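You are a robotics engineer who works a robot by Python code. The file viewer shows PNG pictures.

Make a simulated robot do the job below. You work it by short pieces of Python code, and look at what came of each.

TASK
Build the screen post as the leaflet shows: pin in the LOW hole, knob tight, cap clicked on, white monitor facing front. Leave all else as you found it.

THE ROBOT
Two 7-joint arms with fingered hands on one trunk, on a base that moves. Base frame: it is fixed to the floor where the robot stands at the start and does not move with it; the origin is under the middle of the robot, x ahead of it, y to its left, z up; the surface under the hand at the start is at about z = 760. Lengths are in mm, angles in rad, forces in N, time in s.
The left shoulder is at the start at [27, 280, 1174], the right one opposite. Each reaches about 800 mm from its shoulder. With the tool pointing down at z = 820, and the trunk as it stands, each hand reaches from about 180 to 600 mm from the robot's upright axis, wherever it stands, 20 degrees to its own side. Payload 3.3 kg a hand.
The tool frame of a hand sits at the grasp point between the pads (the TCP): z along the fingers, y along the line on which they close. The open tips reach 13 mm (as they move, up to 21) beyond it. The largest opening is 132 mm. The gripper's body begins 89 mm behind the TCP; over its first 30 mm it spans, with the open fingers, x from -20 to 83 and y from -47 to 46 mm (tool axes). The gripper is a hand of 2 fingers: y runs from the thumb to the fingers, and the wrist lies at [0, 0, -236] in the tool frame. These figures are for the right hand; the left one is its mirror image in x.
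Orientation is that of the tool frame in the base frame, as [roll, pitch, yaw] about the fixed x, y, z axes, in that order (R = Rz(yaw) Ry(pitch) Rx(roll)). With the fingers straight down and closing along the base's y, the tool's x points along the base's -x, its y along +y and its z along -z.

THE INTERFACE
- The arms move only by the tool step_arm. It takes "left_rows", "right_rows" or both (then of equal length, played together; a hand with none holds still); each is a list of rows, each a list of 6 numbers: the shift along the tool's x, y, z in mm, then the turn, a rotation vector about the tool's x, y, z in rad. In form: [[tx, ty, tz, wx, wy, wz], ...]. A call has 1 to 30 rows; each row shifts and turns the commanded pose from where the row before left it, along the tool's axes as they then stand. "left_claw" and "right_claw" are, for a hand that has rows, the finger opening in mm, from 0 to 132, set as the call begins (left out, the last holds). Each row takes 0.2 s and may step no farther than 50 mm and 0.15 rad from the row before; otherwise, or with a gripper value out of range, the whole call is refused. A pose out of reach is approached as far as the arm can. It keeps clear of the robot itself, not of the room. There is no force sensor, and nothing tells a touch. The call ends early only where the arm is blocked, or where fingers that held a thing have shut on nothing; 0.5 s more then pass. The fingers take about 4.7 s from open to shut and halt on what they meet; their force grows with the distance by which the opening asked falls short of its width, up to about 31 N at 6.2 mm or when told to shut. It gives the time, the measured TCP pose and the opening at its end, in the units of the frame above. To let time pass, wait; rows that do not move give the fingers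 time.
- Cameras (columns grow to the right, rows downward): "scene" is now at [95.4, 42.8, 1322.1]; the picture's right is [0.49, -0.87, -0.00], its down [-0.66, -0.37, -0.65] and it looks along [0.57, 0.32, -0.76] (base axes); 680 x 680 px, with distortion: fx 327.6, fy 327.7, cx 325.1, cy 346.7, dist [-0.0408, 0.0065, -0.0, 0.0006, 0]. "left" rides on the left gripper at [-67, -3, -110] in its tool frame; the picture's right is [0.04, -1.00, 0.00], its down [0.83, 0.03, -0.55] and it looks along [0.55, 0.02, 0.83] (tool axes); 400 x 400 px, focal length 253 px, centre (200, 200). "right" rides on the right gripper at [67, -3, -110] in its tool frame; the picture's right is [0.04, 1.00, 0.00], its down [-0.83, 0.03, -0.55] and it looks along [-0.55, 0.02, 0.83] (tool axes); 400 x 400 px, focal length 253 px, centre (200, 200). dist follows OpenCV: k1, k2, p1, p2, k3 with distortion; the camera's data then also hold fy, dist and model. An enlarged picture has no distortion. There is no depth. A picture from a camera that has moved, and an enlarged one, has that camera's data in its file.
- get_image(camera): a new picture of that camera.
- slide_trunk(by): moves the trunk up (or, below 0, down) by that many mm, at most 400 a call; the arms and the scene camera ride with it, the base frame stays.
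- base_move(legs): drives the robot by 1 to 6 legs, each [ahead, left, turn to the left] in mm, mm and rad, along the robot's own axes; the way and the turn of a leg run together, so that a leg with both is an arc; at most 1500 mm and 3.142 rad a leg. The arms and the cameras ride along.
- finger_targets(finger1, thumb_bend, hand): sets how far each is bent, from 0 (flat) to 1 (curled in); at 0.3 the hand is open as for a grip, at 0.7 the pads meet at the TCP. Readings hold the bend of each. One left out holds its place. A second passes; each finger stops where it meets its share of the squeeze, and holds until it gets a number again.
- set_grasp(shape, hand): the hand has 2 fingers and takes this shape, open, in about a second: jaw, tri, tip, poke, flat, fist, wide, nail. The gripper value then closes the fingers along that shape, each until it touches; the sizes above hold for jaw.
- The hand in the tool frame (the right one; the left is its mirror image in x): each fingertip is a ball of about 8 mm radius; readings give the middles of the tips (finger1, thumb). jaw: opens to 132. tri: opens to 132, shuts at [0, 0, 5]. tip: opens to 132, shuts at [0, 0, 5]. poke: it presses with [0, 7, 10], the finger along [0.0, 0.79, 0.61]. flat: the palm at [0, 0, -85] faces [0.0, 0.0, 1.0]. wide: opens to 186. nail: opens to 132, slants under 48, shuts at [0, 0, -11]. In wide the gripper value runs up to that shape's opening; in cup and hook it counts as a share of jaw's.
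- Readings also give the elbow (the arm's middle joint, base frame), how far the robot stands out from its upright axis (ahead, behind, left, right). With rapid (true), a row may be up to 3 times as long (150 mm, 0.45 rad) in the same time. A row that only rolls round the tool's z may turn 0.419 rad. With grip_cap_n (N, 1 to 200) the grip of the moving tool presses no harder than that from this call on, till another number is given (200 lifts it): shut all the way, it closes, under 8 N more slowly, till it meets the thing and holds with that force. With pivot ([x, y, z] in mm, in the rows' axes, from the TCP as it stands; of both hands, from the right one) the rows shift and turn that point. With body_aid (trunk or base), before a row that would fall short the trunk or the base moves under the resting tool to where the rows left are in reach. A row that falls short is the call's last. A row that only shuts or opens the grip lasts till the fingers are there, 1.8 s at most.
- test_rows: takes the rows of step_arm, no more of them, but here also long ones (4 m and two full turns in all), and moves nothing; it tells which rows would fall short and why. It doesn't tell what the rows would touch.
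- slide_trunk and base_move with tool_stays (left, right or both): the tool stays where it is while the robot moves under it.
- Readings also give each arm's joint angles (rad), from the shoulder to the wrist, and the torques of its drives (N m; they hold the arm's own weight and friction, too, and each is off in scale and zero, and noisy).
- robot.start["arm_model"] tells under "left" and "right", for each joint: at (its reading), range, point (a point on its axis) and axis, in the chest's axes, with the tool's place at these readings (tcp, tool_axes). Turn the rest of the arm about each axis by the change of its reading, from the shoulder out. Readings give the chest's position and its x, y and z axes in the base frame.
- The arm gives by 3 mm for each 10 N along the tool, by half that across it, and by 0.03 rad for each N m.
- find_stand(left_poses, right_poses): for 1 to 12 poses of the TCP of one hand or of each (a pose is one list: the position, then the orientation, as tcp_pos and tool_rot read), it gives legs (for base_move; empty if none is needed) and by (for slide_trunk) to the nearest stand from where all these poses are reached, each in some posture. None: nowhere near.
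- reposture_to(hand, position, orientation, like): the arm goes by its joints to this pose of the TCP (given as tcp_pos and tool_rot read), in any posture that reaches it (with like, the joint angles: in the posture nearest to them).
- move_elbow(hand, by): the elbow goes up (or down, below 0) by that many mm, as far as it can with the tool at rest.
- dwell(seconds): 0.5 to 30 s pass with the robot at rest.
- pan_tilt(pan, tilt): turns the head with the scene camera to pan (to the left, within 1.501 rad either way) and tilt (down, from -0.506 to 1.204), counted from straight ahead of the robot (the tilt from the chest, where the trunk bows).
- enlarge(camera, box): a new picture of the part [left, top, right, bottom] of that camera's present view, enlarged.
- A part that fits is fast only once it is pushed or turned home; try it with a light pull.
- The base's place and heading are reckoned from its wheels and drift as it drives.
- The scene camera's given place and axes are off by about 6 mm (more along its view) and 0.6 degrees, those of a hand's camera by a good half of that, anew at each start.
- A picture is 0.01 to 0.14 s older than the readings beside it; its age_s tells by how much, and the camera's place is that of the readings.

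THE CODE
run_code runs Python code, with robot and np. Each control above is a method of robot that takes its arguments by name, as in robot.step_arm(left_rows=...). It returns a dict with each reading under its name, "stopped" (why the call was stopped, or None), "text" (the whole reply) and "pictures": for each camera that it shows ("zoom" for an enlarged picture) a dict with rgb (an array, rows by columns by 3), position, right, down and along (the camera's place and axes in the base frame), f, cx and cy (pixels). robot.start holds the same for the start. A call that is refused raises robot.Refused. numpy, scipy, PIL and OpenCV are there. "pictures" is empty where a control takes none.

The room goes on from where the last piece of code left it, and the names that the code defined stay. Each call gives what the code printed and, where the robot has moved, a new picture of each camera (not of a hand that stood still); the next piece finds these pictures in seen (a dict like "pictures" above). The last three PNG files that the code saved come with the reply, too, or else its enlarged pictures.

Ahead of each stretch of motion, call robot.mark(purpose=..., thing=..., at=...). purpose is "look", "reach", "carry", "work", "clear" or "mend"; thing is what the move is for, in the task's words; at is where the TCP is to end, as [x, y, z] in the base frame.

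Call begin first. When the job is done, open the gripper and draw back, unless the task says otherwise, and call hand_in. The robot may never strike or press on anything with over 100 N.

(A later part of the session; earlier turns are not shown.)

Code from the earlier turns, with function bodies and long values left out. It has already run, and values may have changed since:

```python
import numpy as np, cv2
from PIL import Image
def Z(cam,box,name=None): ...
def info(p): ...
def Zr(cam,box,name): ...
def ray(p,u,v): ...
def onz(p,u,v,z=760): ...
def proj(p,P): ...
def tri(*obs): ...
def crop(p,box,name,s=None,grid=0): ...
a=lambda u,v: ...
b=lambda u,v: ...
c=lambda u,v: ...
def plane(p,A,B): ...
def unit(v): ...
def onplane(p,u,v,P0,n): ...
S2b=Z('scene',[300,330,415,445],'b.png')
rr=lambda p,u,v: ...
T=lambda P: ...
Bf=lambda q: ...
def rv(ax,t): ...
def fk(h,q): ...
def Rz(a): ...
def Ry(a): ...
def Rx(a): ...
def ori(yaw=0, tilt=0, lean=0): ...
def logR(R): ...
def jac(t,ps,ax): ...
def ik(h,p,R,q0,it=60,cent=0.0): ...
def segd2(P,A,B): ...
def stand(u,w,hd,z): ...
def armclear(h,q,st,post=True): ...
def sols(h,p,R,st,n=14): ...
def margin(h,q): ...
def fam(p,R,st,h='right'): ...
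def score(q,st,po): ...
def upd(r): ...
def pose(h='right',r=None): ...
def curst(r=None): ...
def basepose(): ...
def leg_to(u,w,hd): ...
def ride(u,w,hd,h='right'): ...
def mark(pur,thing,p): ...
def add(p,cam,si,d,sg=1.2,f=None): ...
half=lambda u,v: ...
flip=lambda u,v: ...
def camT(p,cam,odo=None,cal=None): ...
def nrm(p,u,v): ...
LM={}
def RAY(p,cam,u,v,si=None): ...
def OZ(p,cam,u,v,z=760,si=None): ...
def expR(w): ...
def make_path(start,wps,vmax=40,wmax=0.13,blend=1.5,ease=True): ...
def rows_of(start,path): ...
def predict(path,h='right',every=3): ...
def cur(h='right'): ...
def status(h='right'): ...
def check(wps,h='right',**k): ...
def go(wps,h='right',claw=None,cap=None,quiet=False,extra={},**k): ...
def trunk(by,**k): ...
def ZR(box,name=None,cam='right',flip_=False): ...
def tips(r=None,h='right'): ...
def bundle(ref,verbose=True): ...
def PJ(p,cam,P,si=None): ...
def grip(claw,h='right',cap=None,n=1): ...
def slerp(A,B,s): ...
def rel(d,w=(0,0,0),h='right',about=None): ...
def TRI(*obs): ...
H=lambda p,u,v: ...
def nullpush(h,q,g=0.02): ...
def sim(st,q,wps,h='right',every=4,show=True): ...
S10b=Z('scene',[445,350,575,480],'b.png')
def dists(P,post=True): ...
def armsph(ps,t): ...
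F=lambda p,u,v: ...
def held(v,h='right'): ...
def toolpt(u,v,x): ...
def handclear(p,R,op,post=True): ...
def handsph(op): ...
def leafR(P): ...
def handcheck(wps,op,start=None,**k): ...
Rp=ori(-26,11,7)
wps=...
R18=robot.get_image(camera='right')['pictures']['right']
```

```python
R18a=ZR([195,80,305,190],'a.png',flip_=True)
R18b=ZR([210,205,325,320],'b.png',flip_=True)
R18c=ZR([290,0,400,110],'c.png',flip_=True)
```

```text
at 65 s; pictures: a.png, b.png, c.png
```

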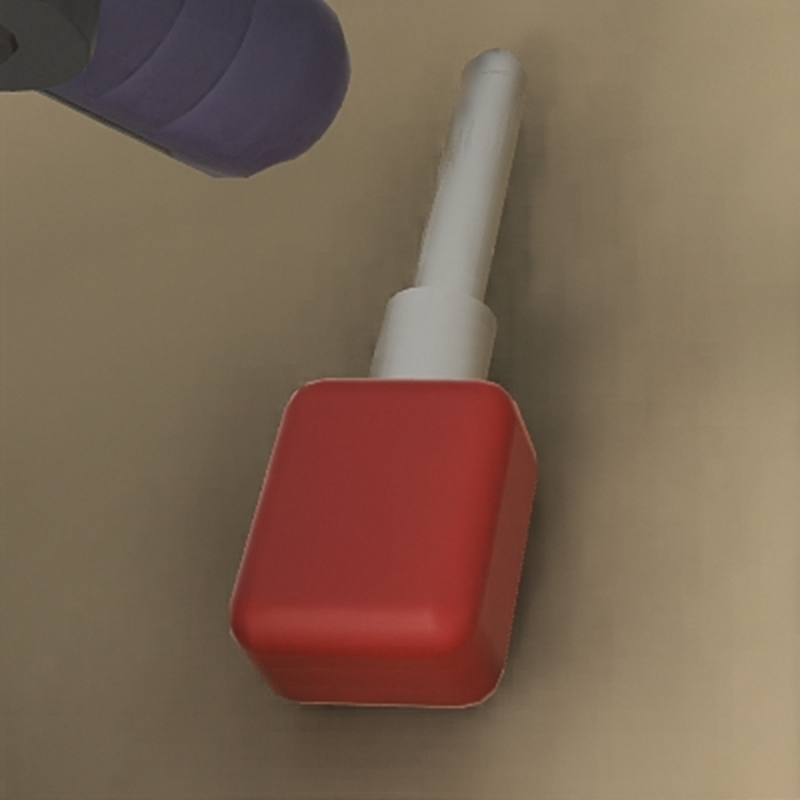

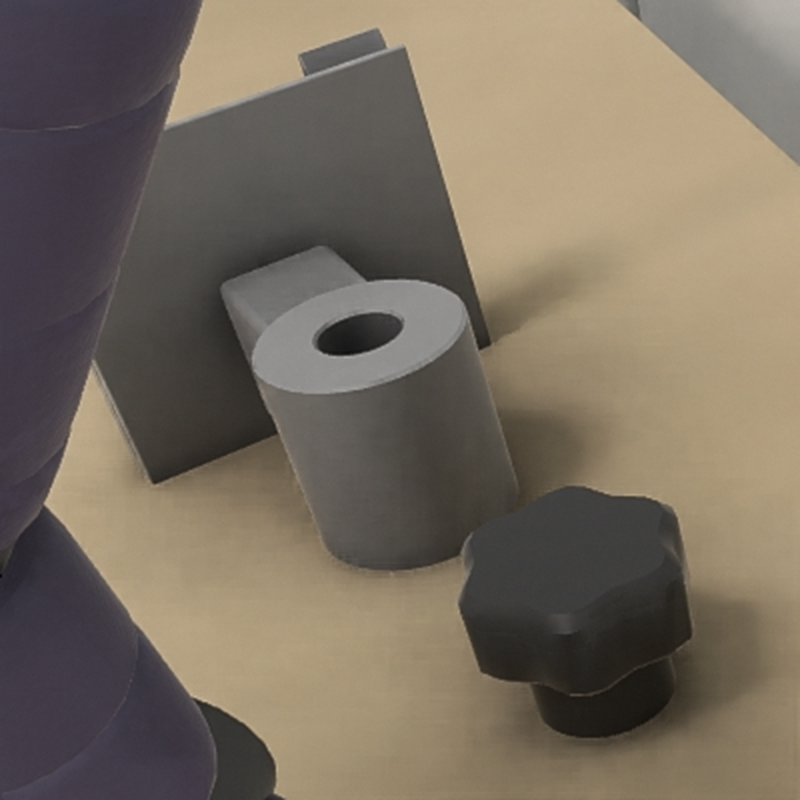

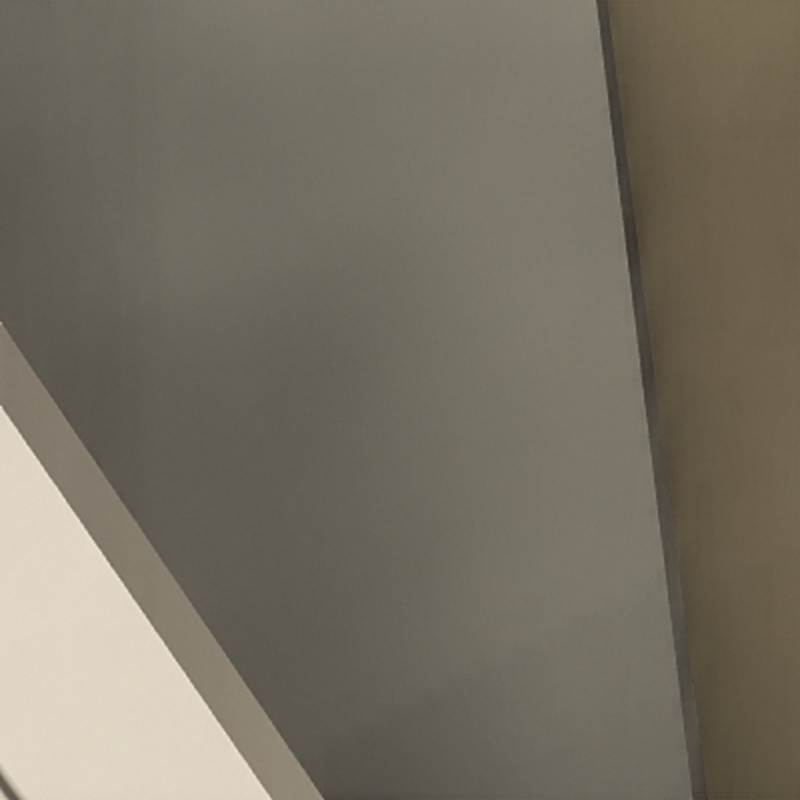

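```python
ZT=761
print('bottom back edge',OZ(*F(R18a,275,703),ZT),OZ(*F(R18a,500,708),ZT),'bottom right',OZ(*F(R18a,506,670),ZT+1),OZ(*F(R18a,537,470),ZT+1))
for z in (776,778,780):print(z,'top',[OZ(*F(R18a,*uv),z) for uv in [(224,630),(293,378),(512,381),(468,637)]])
for z in (766,769.5):print(z,'tip',OZ(*F(R18a,497,60),z),'shaft',OZ(*F(R18a,491,90),z),OZ(*F(R18a,451,290),z),'collar',OZ(*F(R18a,441,322),z),OZ(*F(R18a,386,315),z),OZ(*F(R18a,497,325),z),'d',OZ(*F(R18a,416,280),z),OZ(*F(R18a,487,285),z))
print(TRI(F(R18a,497,60),(S2b,'scene',547,499,0)))
print('base edge',OZ(*F(R18c,608,0),ZT),OZ(*F(R18c,706,799),ZT))
for uv in [(0,322),(322,799),(0,405),(272,799)]:
    o,d=RAY(*F(R18c,*uv));print('face edge',(o+d*(-303.5-o[1])/d[1]).round(1))
print('knob',TRI(F(R18b,573,545),(S2b,'scene',523,374,0)),[OZ(*F(R18b,573,545),z) for z in (785,789)],OZ(*F(R18b,608,703),ZT),OZ(*F(R18b,600,737),ZT))
print('barrel',TRI(F(R18b,359,333),(S10b,'scene',431,452)),OZ(*F(R18b,400,570),ZT),OZ(*F(R18b,154,483),ZT),OZ(*F(R18b,492,346),ZT))
```

```text
bottom back edge [ 426.1 -334.9  761. ] [ 415.8 -354.7  761. ] bottom right [ 418.5 -356.4  762. ] [ 437.2 -365.9  762. ]
776 top [array([ 426.8, -334.8,  776. ]), array([ 449.9, -346.8,  776. ]), array([ 439.1, -366.8,  776. ]), array([ 416. , -355.1,  776. ])]
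778 top [array([ 425.6, -335.2,  778. ]), array([ 448.4, -347. ,  778. ]), array([ 437.8, -366.8,  778. ]), array([ 415. , -355.2,  778. ])]
780 top [array([ 424.4, -335.6,  780. ]), array([ 447. , -347.3,  780. ]), array([ 436.4, -366.8,  780. ]), array([ 413.9, -355.4,  780. ])]
766 tip [ 489.8 -379.2  766. ] shaft [ 485.5 -377.1  766. ] [ 460.  -364.3  766. ] collar [ 456.5 -362.1  766. ] [ 460.3 -356.8  766. ] [ 453.2 -367.5  766. ] d [ 463.1 -361.1  766. ] [ 458.7 -368.1  766. ]
769.5 tip [ 486.6 -379.   769.5] shaft [ 482.4 -376.9  769.5] [ 457.3 -364.3  769.5] collar [ 453.9 -362.2  769.5] [ 457.6 -357.   769.5] [ 450.7 -367.5  769.5] d [ 460.4 -361.2  769.5] [ 456.1 -368.1  769.5]
(array([ 489.2, -379. ,  766.4]), 0.28)
base edge [ 455.6 -303.1  761. ] [ 383.1 -304.3  761. ]
face edge [ 393.6 -303.5  843.8]
face edge [ 376.9 -303.5  814. ]
face edge [ 389.8 -303.5  843.1]
face edge [ 376.3 -303.5  818.8]
knob (array([ 549. , -395.1,  787. ]), 2.04) [array([ 553.8, -397.4,  785. ]), array([ 547.9, -396.6,  789. ])] [ 545.9 -394.9  761. ] [ 538.9 -391.4  761. ]
barrel (array([ 618.2, -381. ,  794.4]), 0.38) [ 598.9 -373.7  761. ] [ 653.1 -337.9  761. ] [ 665.1 -407.9  761. ]
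at 65 s; pictures: none, as the robot has not moved
```

```python
Rp=ori(-23.5,12,4);pinc=np.array([432.8,-351.2,771.6])
G=pinc-5*Rp[:,2]-9.5*unit(Rp[:,1]*[1,1,0]);print(G)
for c_ in [(22,46,-89),(22,46,-138)]:print((G+Rp@c_).round(1))
S=handsph(48);print((leafR(G+S[:,:3]@Rp.T)-S[:,3]).min())
def err(h='right'): return pose(h)[0]-cur(h)[0]
go([(G+[-2,-14,32],Rp),(G+[0,0,20],Rp)],claw=48,vmax=15,blend=.7)
R19a=ZR([165,80,295,210],'a.png',flip_=True)
```

```text
[ 427.923 -359.81   776.479]
[ 407.2 -307.   862. ]
[ 396.5 -306.   909.8]
9.599786606430868
t 66.3 tcp [ 426.7 -362.8  799.8] z [ 0.215 -0.021 -0.976] y [0.397 0.915 0.068] grip 48.7 tips [[0.1, 31.8, 5.0], [0.1, -31.8, 3.1]]
 err [-1.2 -3.   3.3] [-1.  2.  1.]
 q [ 0.06  1.09 -2.07  1.22  0.53 -0.32  1.16] {'leaf': 33, 'wall': 94, 'table': 135, 'post': 382} elbow [ 426.7 -321.7 1285.5] chest [ 115.2  102.1 1440.4] 
 tq [-1.78, 10.43, -0.83, 1.21, -0.04, -0.25, 0.06]
at 66 s; pictures: scene, right, a.png
```

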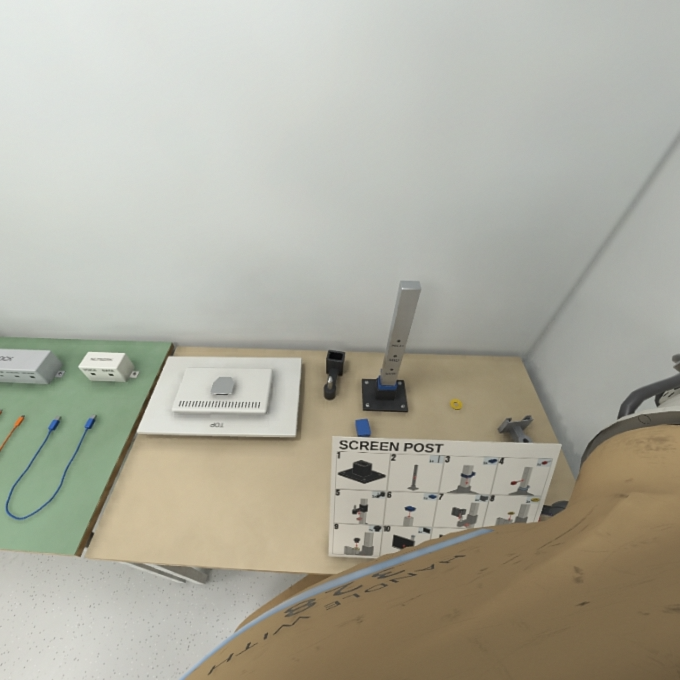

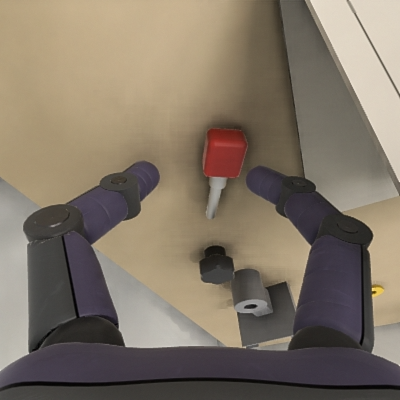

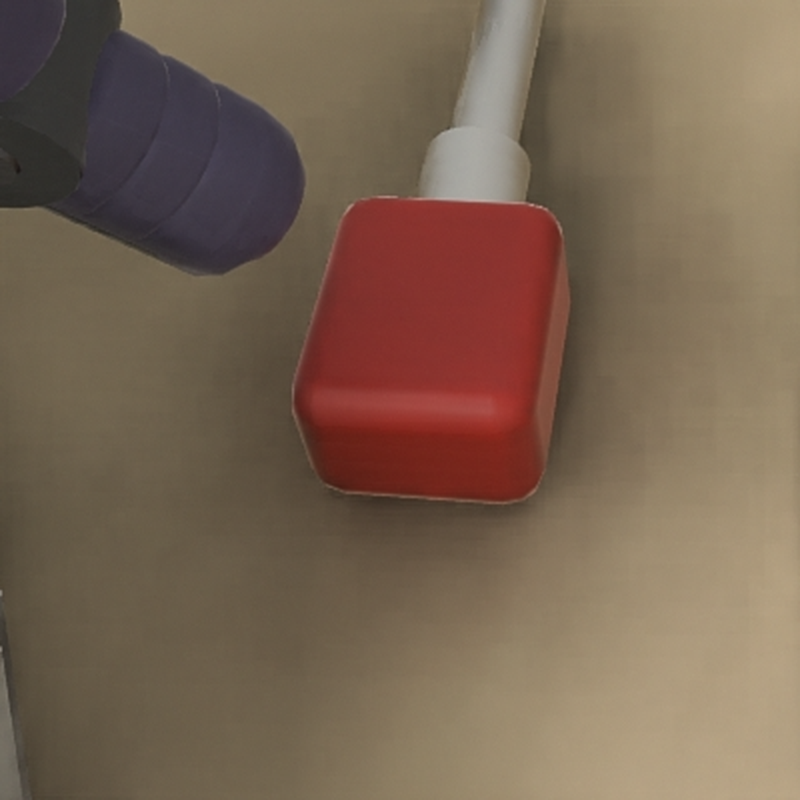

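```python
print([OZ(*F(R19a,*uv),777) for uv in [(288,402),(350,196),(562,205),(527,413)]])
e=err()
go([(G-e+[0,0,16],Rp),(G-e+[0,0,-.6],Rp)],vmax=8,blend=.5)
print(tips(),pose()[0]-G)
R20a=ZR([140,115,290,265],'a.png',flip_=True)
S20=Z('scene',[505,430,595,520],'b.png')
```

```text
[array([ 425.6, -333.9,  777. ]), array([ 447.8, -345.8,  777. ]), array([ 437.6, -365.6,  777. ]), array([ 415.6, -353.9,  777. ])]
t 67.7 tcp [ 427.  -360.2  777.3] z [ 0.216 -0.027 -0.976] y [0.397 0.915 0.063] grip 48.4 tips [[0.1, 31.8, 5.0], [-0.4, -30.4, 4.0]]
 err [-2.1 -3.4  4.7] [-6.  2.  1.]
 q [ 0.04  1.01 -2.04  1.09  0.49 -0.29  1.21] {'leaf': 22, 'wall': 102, 'table': 113, 'post': 377} elbow [ 415.4 -310.6 1264.2] chest [ 115.7  103.8 1440.1] 
 tq [-0.33, 8.73, -0.66, 1.14, -0.09, 0.06, 0.1]
[array([ 440.669, -331.199,  774.407]), array([ 416.179, -388.315,  771.56 ])] [-0.884 -0.408  0.821]
at 68 s; pictures: scene, right, a.png, b.png
```

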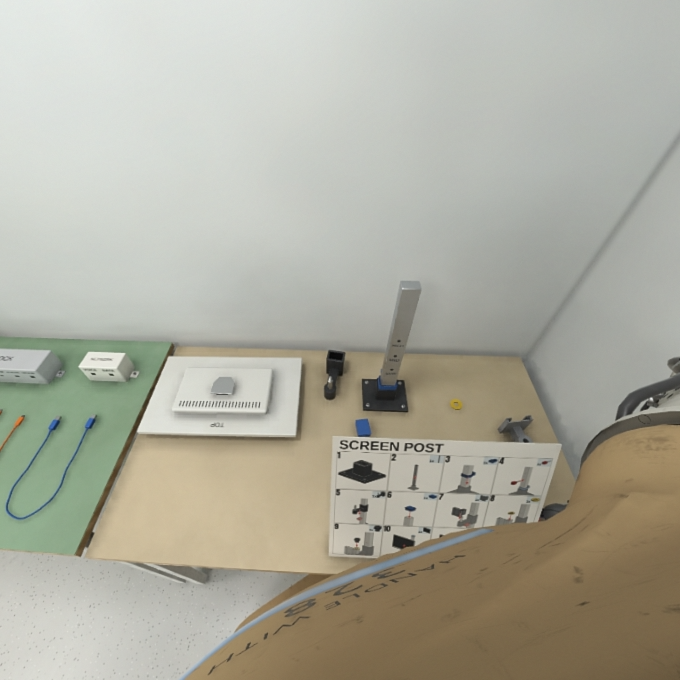

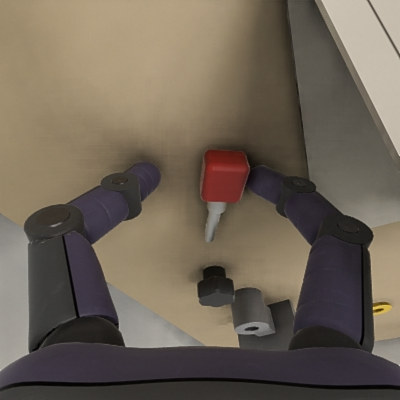

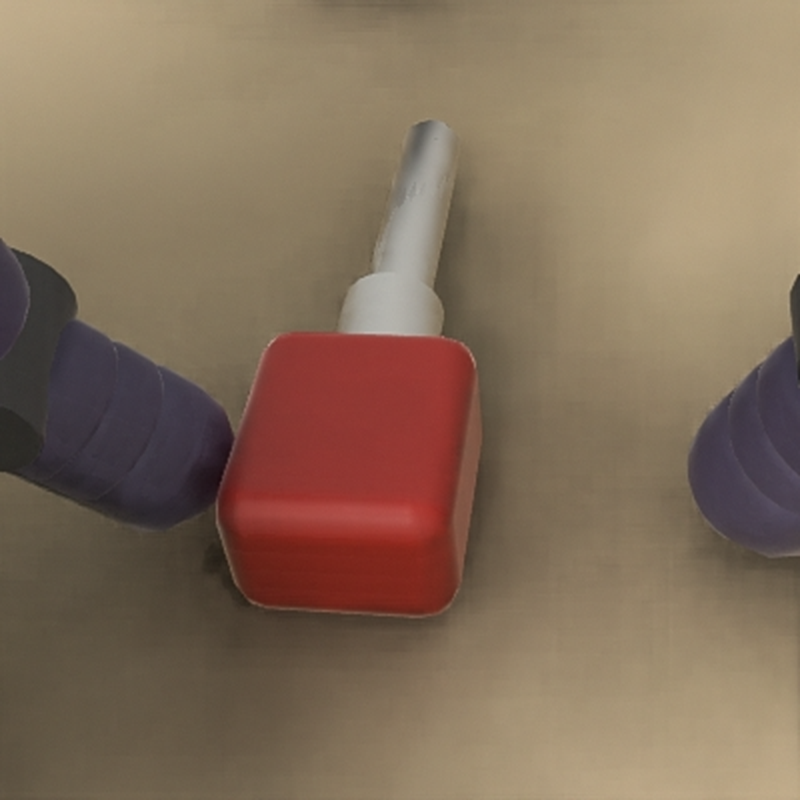

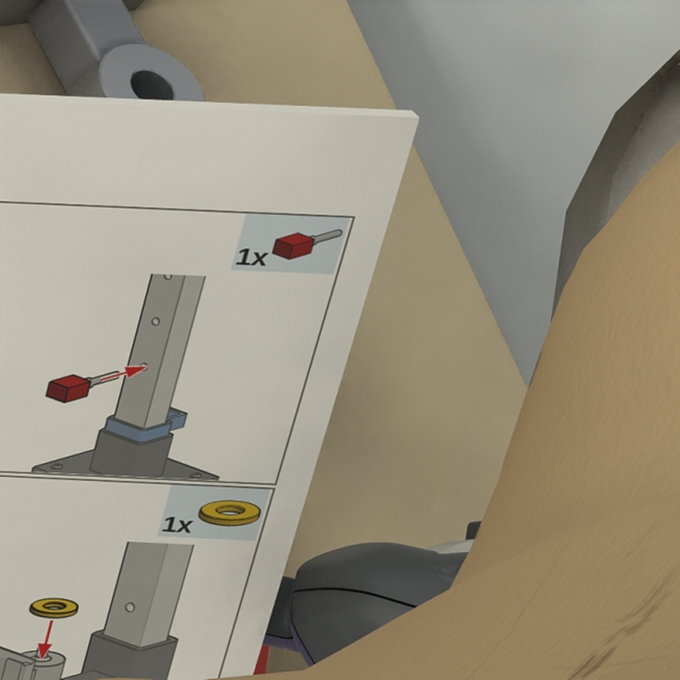

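```python
go([rel((.5,0,-2.2))],ease=False)
print(tips())
grip(0,cap=20)
print(tips())
R21a=ZR([125,115,275,265],'a.png',flip_=True)
```

```text
t 68.4 tcp [ 426.9 -360.5  776.9] z [ 0.214 -0.032 -0.976] y [0.398 0.916 0.057] grip 48.0 tips [[0.1, 31.8, 5.0], [-0.4, -30.4, 4.0]]
 err [-2.8 -3.7  6.5] [-12.   4.   0.]
 q [ 0.04  1.01 -2.04  1.09  0.48 -0.29  1.21] {'leaf': 23, 'wall': 103, 'table': 113, 'post': 378} elbow [ 415.  -312.3 1265. ] chest [ 113.4  103.7 1440.4] 
 tq [-0.11, 8.04, 0.13, 0.76, -0.23, 0.09, 0.12]
[array([ 440.524, -331.549,  773.819]), array([ 416.013, -388.672,  771.337])]
t 70.7 tcp [ 425.6 -362.5  775.2] z [ 0.211 -0.037 -0.977] y [0.398 0.916 0.051] grip 23.5 tips [[-0.6, 7.0, 2.9], [-0.3, -27.9, 4.2]]
 err [-4.  -5.7  4.8] [-17.   7.   0.]
 q [ 0.04  1.01 -2.04  1.09  0.48 -0.29  1.21] {'leaf': 27, 'wall': 100, 'table': 113, 'post': 379} elbow [ 415.  -312.3 1265. ] chest [ 114.1  100.8 1441.2] 
 tq [1.33, 5.55, 1.22, 1.17, 1.07, 0.56, 0.17]
[array([ 429.549, -356.437,  772.853]), array([ 415.661, -388.329,  769.726])]
at 71 s; pictures: scene, right, a.png
```

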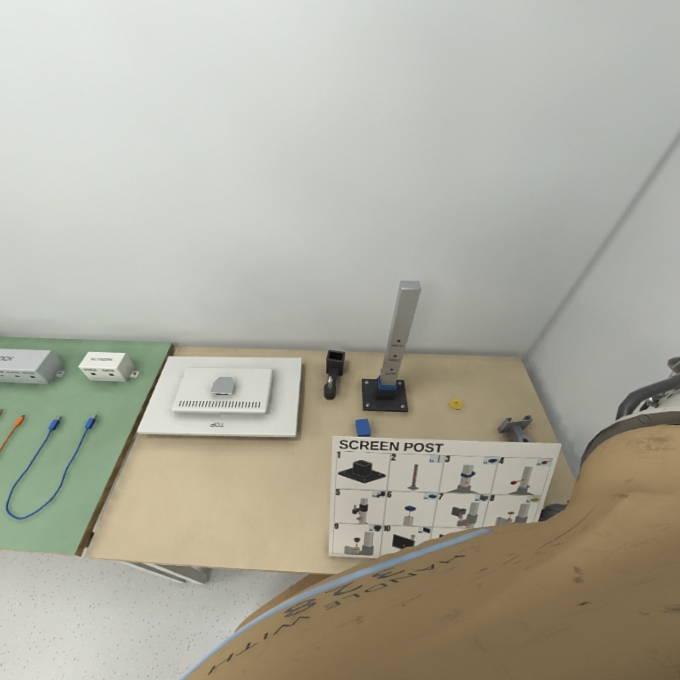

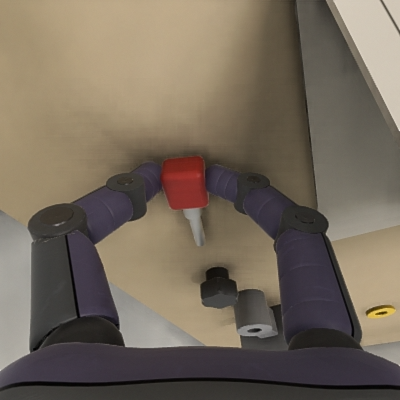

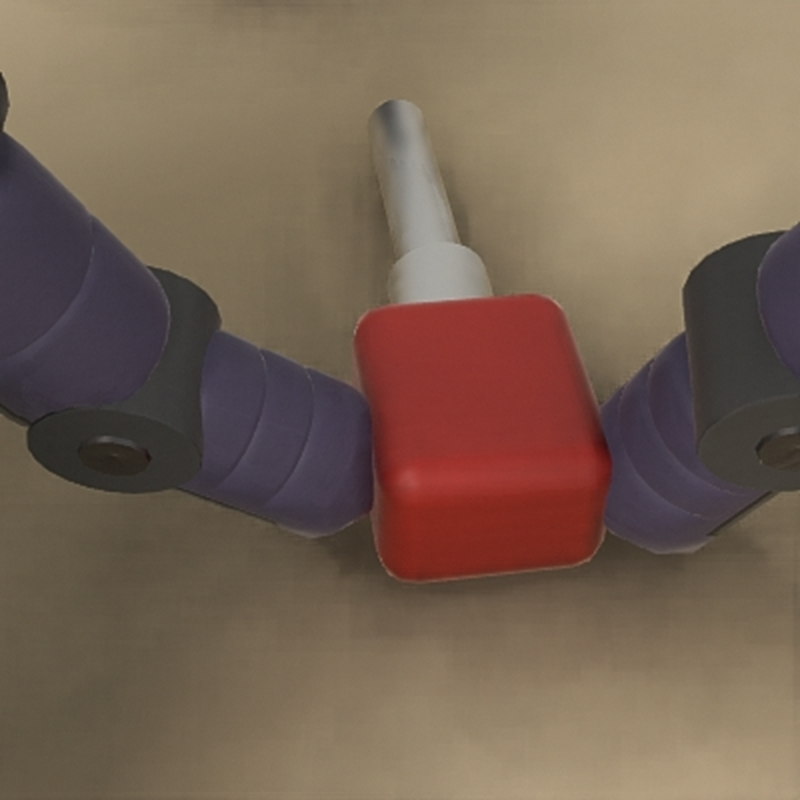

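```python
print([OZ(*F(R21a,*uv),777) for uv in [(388,487),(355,310),(553,291),(615,462)]],OZ(*F(R21a,394,118),768))
mark('carry','pin',(712,-16,908))
go([rel((0,-4,14)),rel((8,-28,45))],vmax=14,blend=.7)
R22a=ZR([125,115,275,265],'a.png',flip_=True)
```

```text
[array([ 418.4, -360.7,  777. ]), array([ 443.4, -366.3,  777. ]), array([ 437.3, -387.4,  777. ]), array([ 412.5, -382. ,  777. ])] [ 488.3 -387.7  768. ]
t 73.0 tcp [ 436.8 -387.1  817.6] z [ 0.216 -0.021 -0.976] y [0.396 0.916 0.068] grip 21.7 tips [[0.2, 9.0, 5.4], [-0.6, -26.9, 3.5]]
 err [-0.9 -2.3  2.2] [-1.  2.  2.]
 q [ 0.08  1.16 -2.12  1.24  0.56 -0.27  1.18] {'leaf': 52, 'wall': 74, 'table': 155, 'post': 387} elbow [ 431.8 -332.9 1301.4] chest [ 115.9  102.4 1439.8] 
 tq [-1.15, 11.08, -1.26, 0.35, 0.07, -0.17, 0.09]
at 73 s; pictures: scene, right, a.png
```

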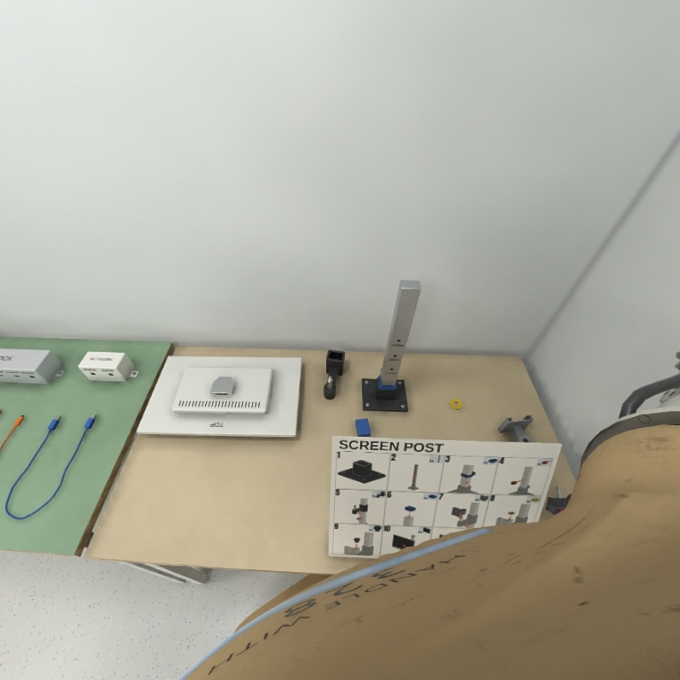

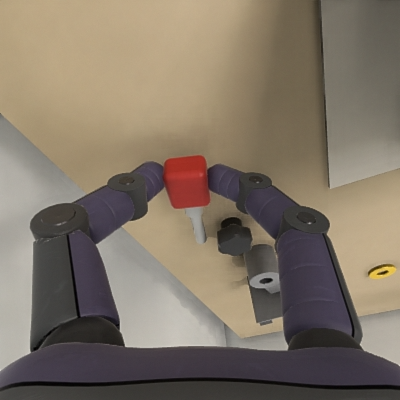

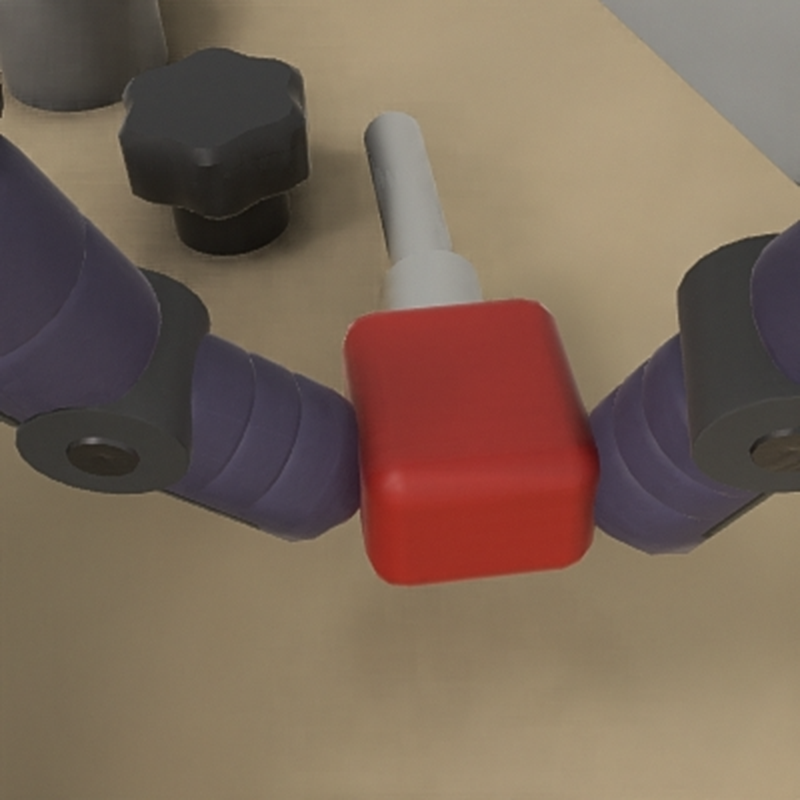

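```python
Rq=ori(-9,14,4)
wps=[((470,-408,860),Rp),((610,-405,890),Rq)]
handcheck(wps,22);check(wps)
go(wps,vmax=35)
R23a=ZR([145,145,255,255],'a.png',flip_=True)
S23=robot.get_image(camera='scene')['pictures']['scene']
uv=PJ(S23,'scene',pose()[0]+[30,-8,-8]);print(uv)
def SZ(P,half_=28,name='b.png'):
    s=robot.get_image(camera='scene')['pictures']['scene'];uv=PJ(s,'scene',P).round()
    return Z('scene',[int(uv[0]-half_),int(uv[1]-half_),int(uv[0]+half_),int(uv[1]+half_)],name)
S23a=SZ(pose()[0]+[30,-8,-8])
```

```text
hand {'leaf': (23, 0), 'wall': (50, 6), 'table': (42, 0), 'post': (331, 8)}
9 rows
3 True [ 468. -400.  846.] [ 0.17  1.29 -2.12  1.31  0.51 -0.2   1.13] {'leaf': 59, 'wall': 65, 'table': 184, 'post': 394} [ 447. -343. 1333.]
6 True [ 563. -406.  880.] [ 0.39  1.4  -2.08  1.22  0.3   0.03  0.98] {'leaf': 67, 'wall': 62, 'table': 217, 'post': 385} [ 463. -345. 1366.]
9 True [ 610. -405.  890.] [ 0.48  1.39 -2.05  1.1   0.21  0.17  0.9 ] {'leaf': 89, 'wall': 59, 'table': 227, 'post': 365} [ 470. -339. 1365.]
every row is in reach
right fingertips at the last pose, as now bent (base frame): [[533.0, -498.0, 887.0], [522.0, -532.0, 886.0]]
t 75.2 tcp [ 610.2 -405.9  890.6] z [ 0.245  0.026 -0.969] y [0.149 0.987 0.065] grip 21.1 tips [[0.2, 9.0, 5.4], [-0.6, -26.9, 3.5]]
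 err [ 0.2 -0.9  0.6] [-4.  5.  7.]
 q [ 0.43  1.39 -1.99  1.08  0.2   0.18  0.89] {'leaf': 92, 'wall': 55, 'table': 229, 'post': 369} elbow [ 466.5 -337.8 1365.5] chest [ 115.9  102.8 1440.8] 
 tq [1.55, 12.76, 1.14, -2.01, 0.09, -0.05, 0.09]
[552.925 416.445]
at 75 s; pictures: scene, right, a.png, b.png
```

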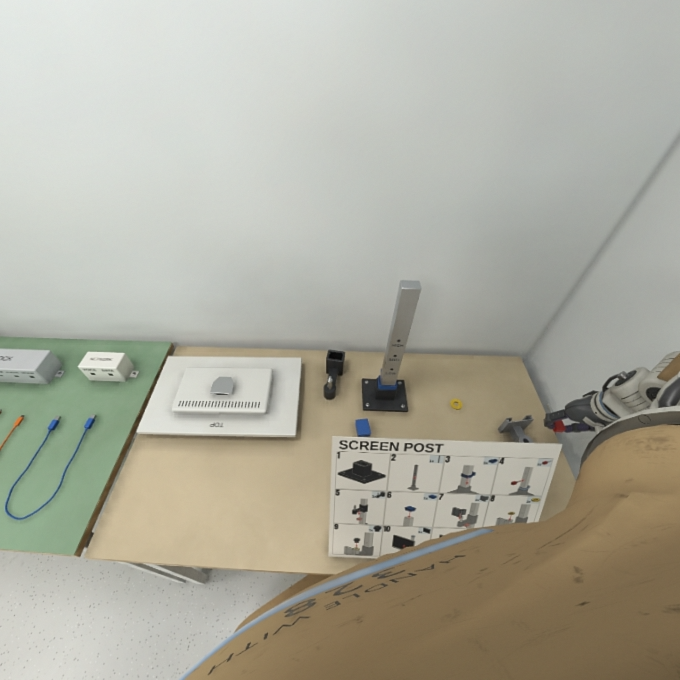

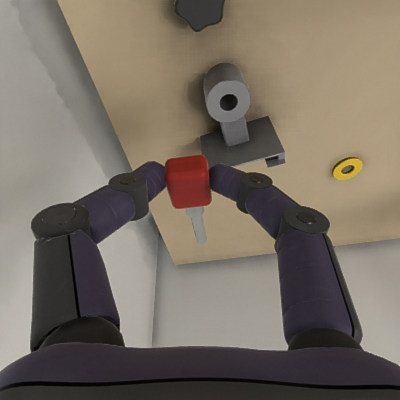

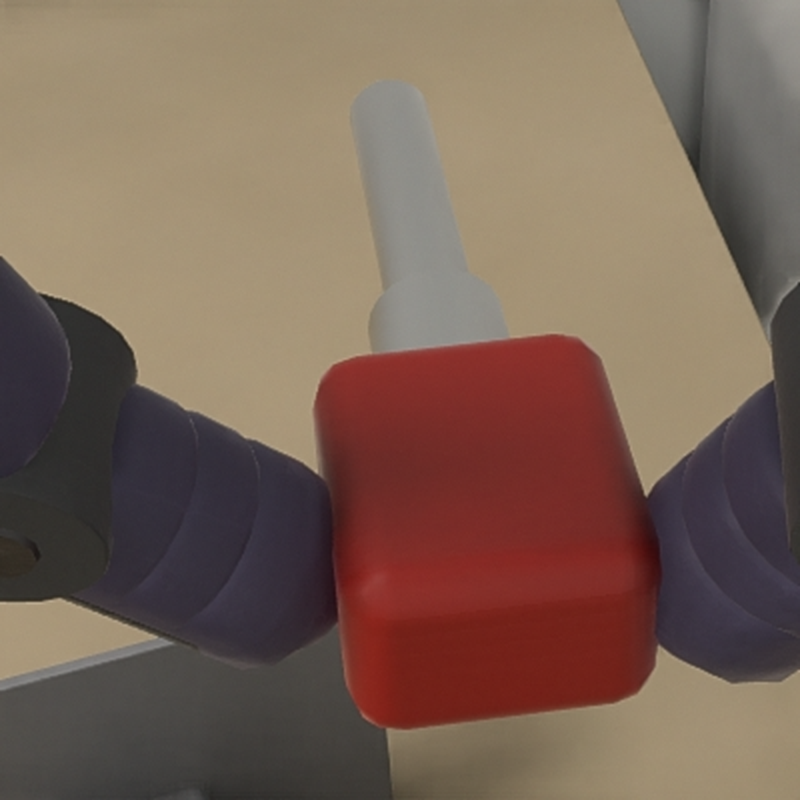

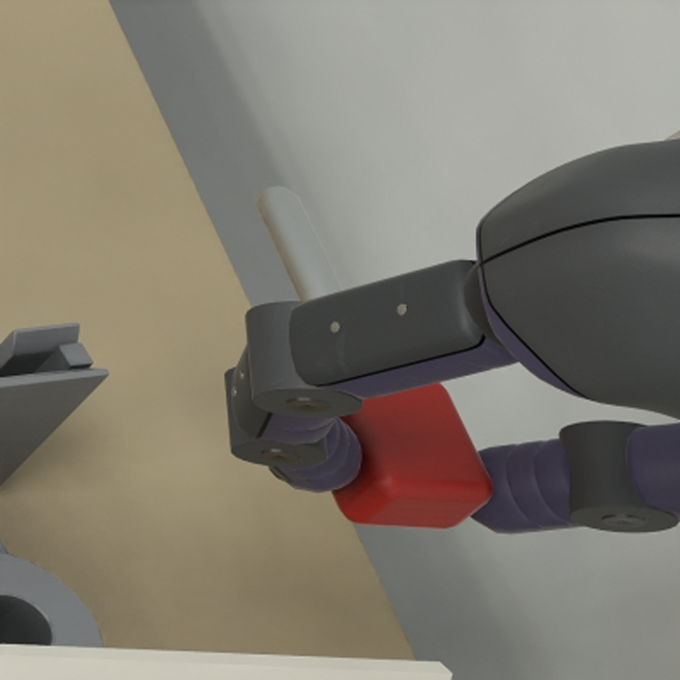

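```python
def PL(A,B):
    o,d=RAY(*A);_,d2=RAY(*B);return o,unit(np.cross(d,d2))
def hit(A,pl):
    o,d=RAY(*A);return o+d*((pl[0]-o)@pl[1])/(d@pl[1])
ps_=PL((S23a,'scene',278.5,201),(S23a,'scene',320.5,293.5))
A=hit(F(R23a,389,115),ps_);B=hit(F(R23a,425.5,280),ps_);ax=unit(A-B);print(A,B,ax,np.degrees(np.arctan2(ax[1],ax[0])),np.degrees(np.arcsin(ax[2])))
print(TRI(F(R23a,389,115),(S23a,'scene',279,202)),TRI(F(R23a,372,590),(S23a,'scene',384,486)),tips())
print('diam',np.linalg.norm(OZ(*F(R23a,351,125),A[2])-OZ(*F(R23a,428,110),A[2])),np.linalg.norm(OZ(*F(R23a,384,285),B[2])-OZ(*F(R23a,467,268),B[2])))
print('hR check',PJ(S23a,'scene',LM['hR']),[PJ(S23a,'scene',t) for t in tips()])
tp,tR=pose();pinA=tR.T@(A-tp);pinD=tR.T@ax;print(pinA,pinD)
R23b=ZR([180,55,300,175],'a.png',flip_=True)
```

```text
[ 669.892 -413.476  885.164] [ 643.757 -413.937  884.458] [0.999 0.018 0.027] 1.0098501885054925 1.5467689610942197
(array([ 673.1, -414. ,  883.6]), 0.6) (array([ 603.3, -405.4,  889.2]), 0.1) [array([ 612.631, -396.859,  885.901]), array([ 607.571, -432.46 ,  885.612])]
diam 7.976214641043688 7.7781745930519985
hR check [107.197 370.27 ] [array([313.309, 449.673]), array([502.861, 483.108])]
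[-57.148   1.108  19.699] [-0.961  0.168  0.219]
at 75 s; pictures: a.png
```

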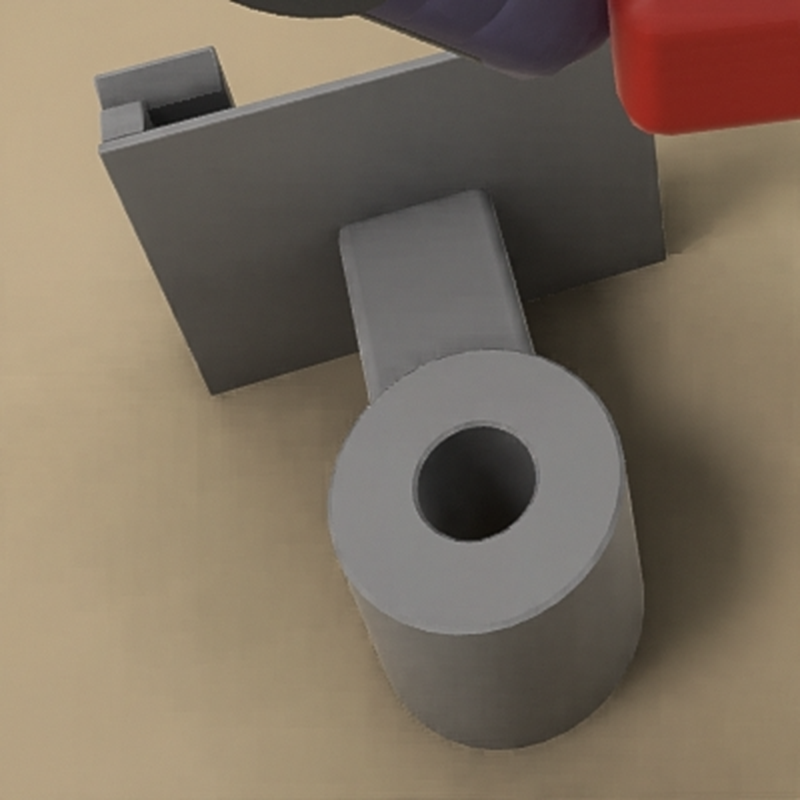

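```python
pinA=tR.T@(np.array([671,-413.7,884.5])-tp)
add(R23b,'right',2,dict(barrel=(476,482),hL=(101,151)),2,flip);add(R18b,'right',2,dict(barrel=(359,333),hR=(404,46)),2,flip);add(S20,'scene',2,dict(barrel=(152,86)),2)
Rq=ori(-9,13.3,4)
tg=np.array([729,-25,904.3])-Rq@pinA;print(tg)
wps=[((655,-330,905),Rq),(tg+[-8,-40,0],Rq),(tg,Rq)]
handcheck(wps,22);check(wps+[(tg+[50,1,0],Rq)])
go(wps,vmax=38)
print(held(pinA))
R24a=ZR([165,195,245,275],'a.png',flip_=True)
S24a=SZ([735,-25,904])
```

```text
[668.254 -16.871 910.905]
hand {'leaf': (32, 3), 'wall': (55, 0), 'table': (114, 0), 'post': (57, 13)}
15 rows
3 True [ 637. -358.  899.] [ 0.62  1.42 -1.94  1.22 -0.04  0.09  0.8 ] {'leaf': 80, 'wall': 106, 'table': 236, 'post': 310} [ 478. -335. 1377.]
6 True [ 657. -248.  907.] [ 0.82  1.36 -1.84  1.44 -0.35 -0.16  0.83] {'leaf': 87, 'wall': 143, 'table': 244, 'post': 204} [ 496. -317. 1375.]
9 True [ 659. -135.  909.] [ 0.92  1.17 -1.77  1.54 -0.58 -0.38  1.02] {'leaf': 90, 'wall': 188, 'table': 246, 'post': 115} [ 524. -271. 1352.]
12 True [678. -33. 911.] [ 1.01  0.9  -1.71  1.39 -0.77 -0.42  1.16] {'leaf': 109, 'wall': 264, 'table': 248, 'post': 62} [ 549. -196. 1329.]
15 True [718. -16. 911.] [ 1.05  0.78 -1.71  1.13 -0.79 -0.3   1.07] {'leaf': 147, 'wall': 232, 'table': 248, 'post': 22} [ 555. -162. 1325.]
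every row is in reach
right fingertips at the last pose, as now bent (base frame): [[706.0, -133.0, 906.0], [695.0, -167.0, 904.0]]
t 79.0 tcp [665.6 -19.  910.9] z [ 0.232  0.026 -0.972] y [0.152 0.986 0.063] grip 21.1 tips [[0.1, 9.5, 5.5], [-0.6, -26.9, 3.5]]
 err [-2.6 -2.1 -0. ] [-6.  6.  5.]
 q [ 1.04  0.88 -1.76  1.43 -0.78 -0.44  1.22] {'leaf': 97, 'wall': 272, 'table': 248, 'post': 75} elbow [ 552.8 -186.3 1330. ] chest [ 116.4  104.8 1440.8] 
 tq [10.57, 3.22, 4.97, 1.34, -0.01, -0.13, 0.05]
[726.36  -26.879 903.999]
at 79 s; pictures: scene, right, a.png, b.png
```

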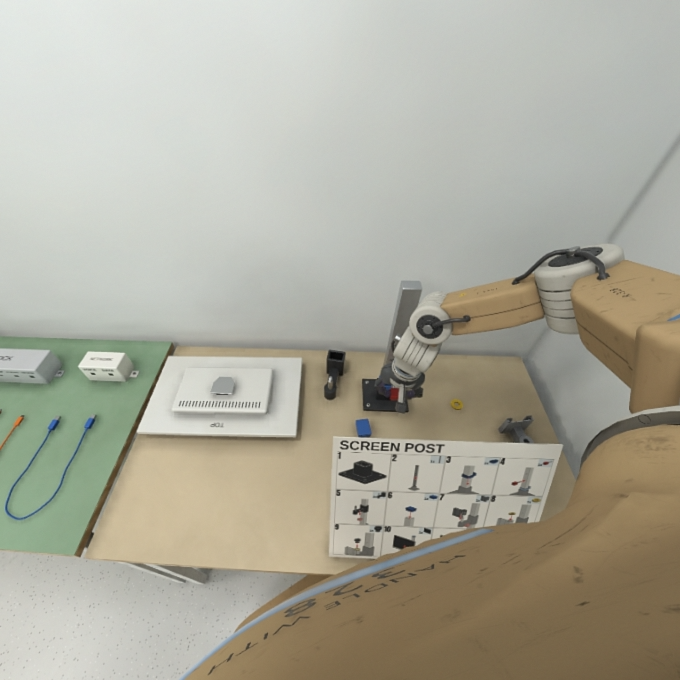

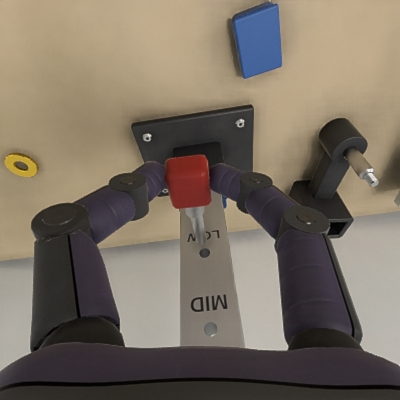

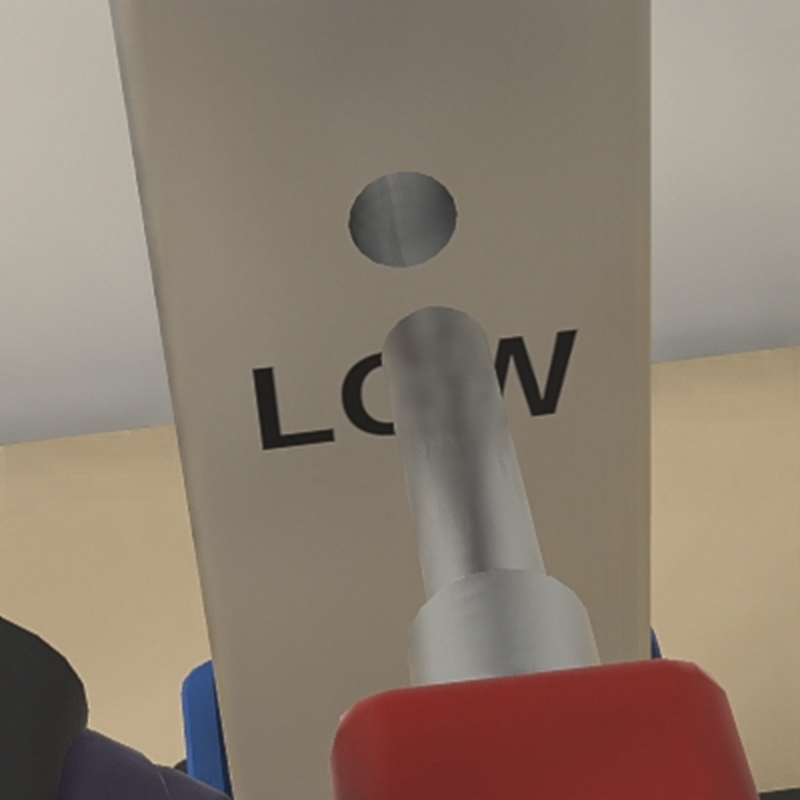

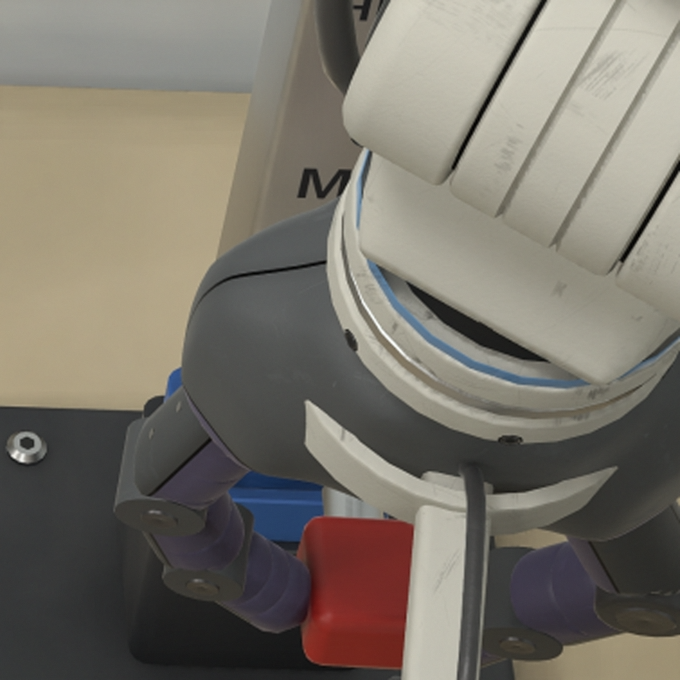

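```python
def OU(A,u):
    o,d=RAY(*A);return (o+d*(u-o[0])/d[0]).round(1)
print('hole',OU(F(R24a,403,219.5),745.2),'A',OU(F(R24a,435,352),held(pinA)[0]),held(pinA))
R24b=ZR([210,0,300,90],'a.png',flip_=True)
R24c=ZR([275,110,400,235],'b.png',flip_=True)
```

```text
hole [745.2 -25.5 902.7] A [726.4 -25.9 902.7] [726.36  -26.879 903.999]
at 79 s; pictures: a.png, b.png
```

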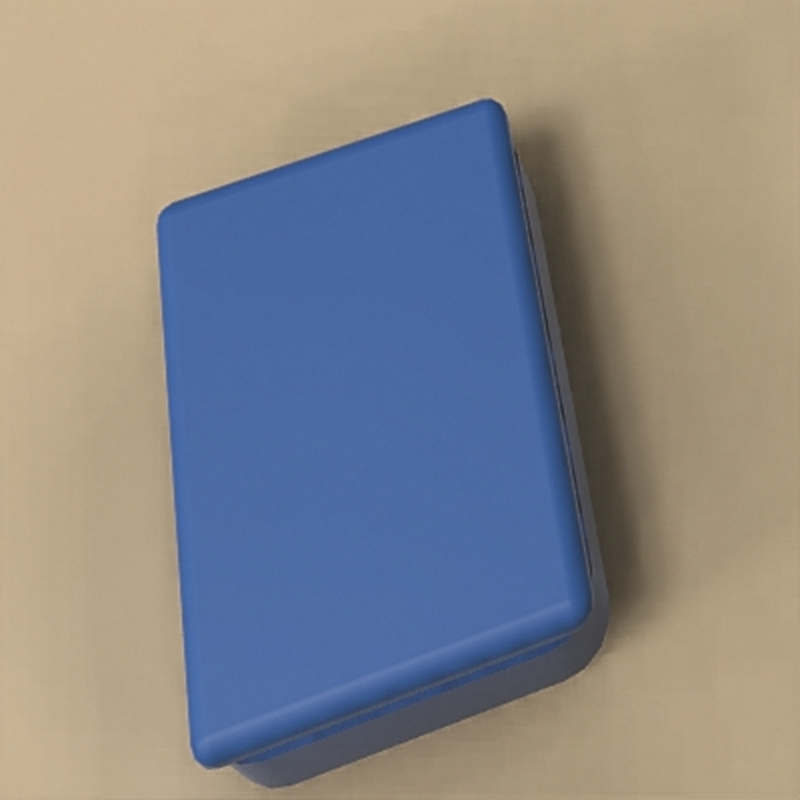

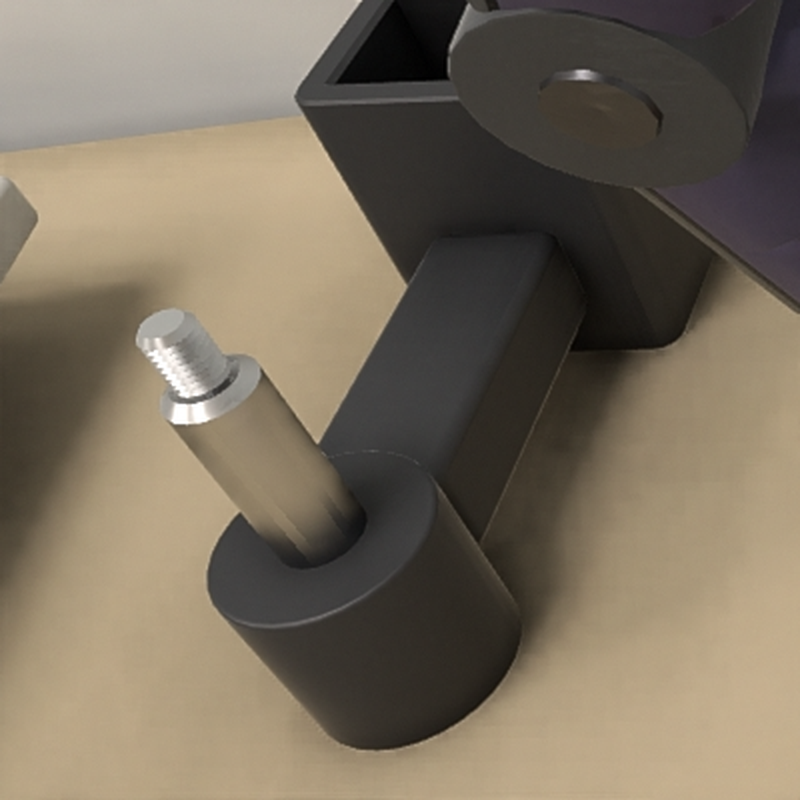

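```python
go([rel((15,.5,.3))],vmax=6,blend=.5)
print(held(pinA))
R25a=ZR([165,195,245,275],'a.png',flip_=True)
```

```text
t 80.1 tcp [682.2 -18.3 911.4] z [ 0.231  0.026 -0.973] y [0.152 0.986 0.063] grip 21.1 tips [[0.4, 8.0, 5.2], [-0.6, -26.9, 3.5]]
 err [-1.  -1.9  0.2] [-6.  7.  5.]
 q [ 1.05  0.86 -1.75  1.36 -0.78 -0.4   1.18] {'leaf': 112, 'wall': 269, 'table': 249, 'post': 60} elbow [ 552.2 -182.6 1333. ] chest [ 116.5  104.7 1440.8] 
 tq [10.84, 2.75, 4.86, 1.15, -0.02, -0.13, 0.08]
[742.984 -26.18  904.438]
at 80 s; pictures: scene, right, a.png
```

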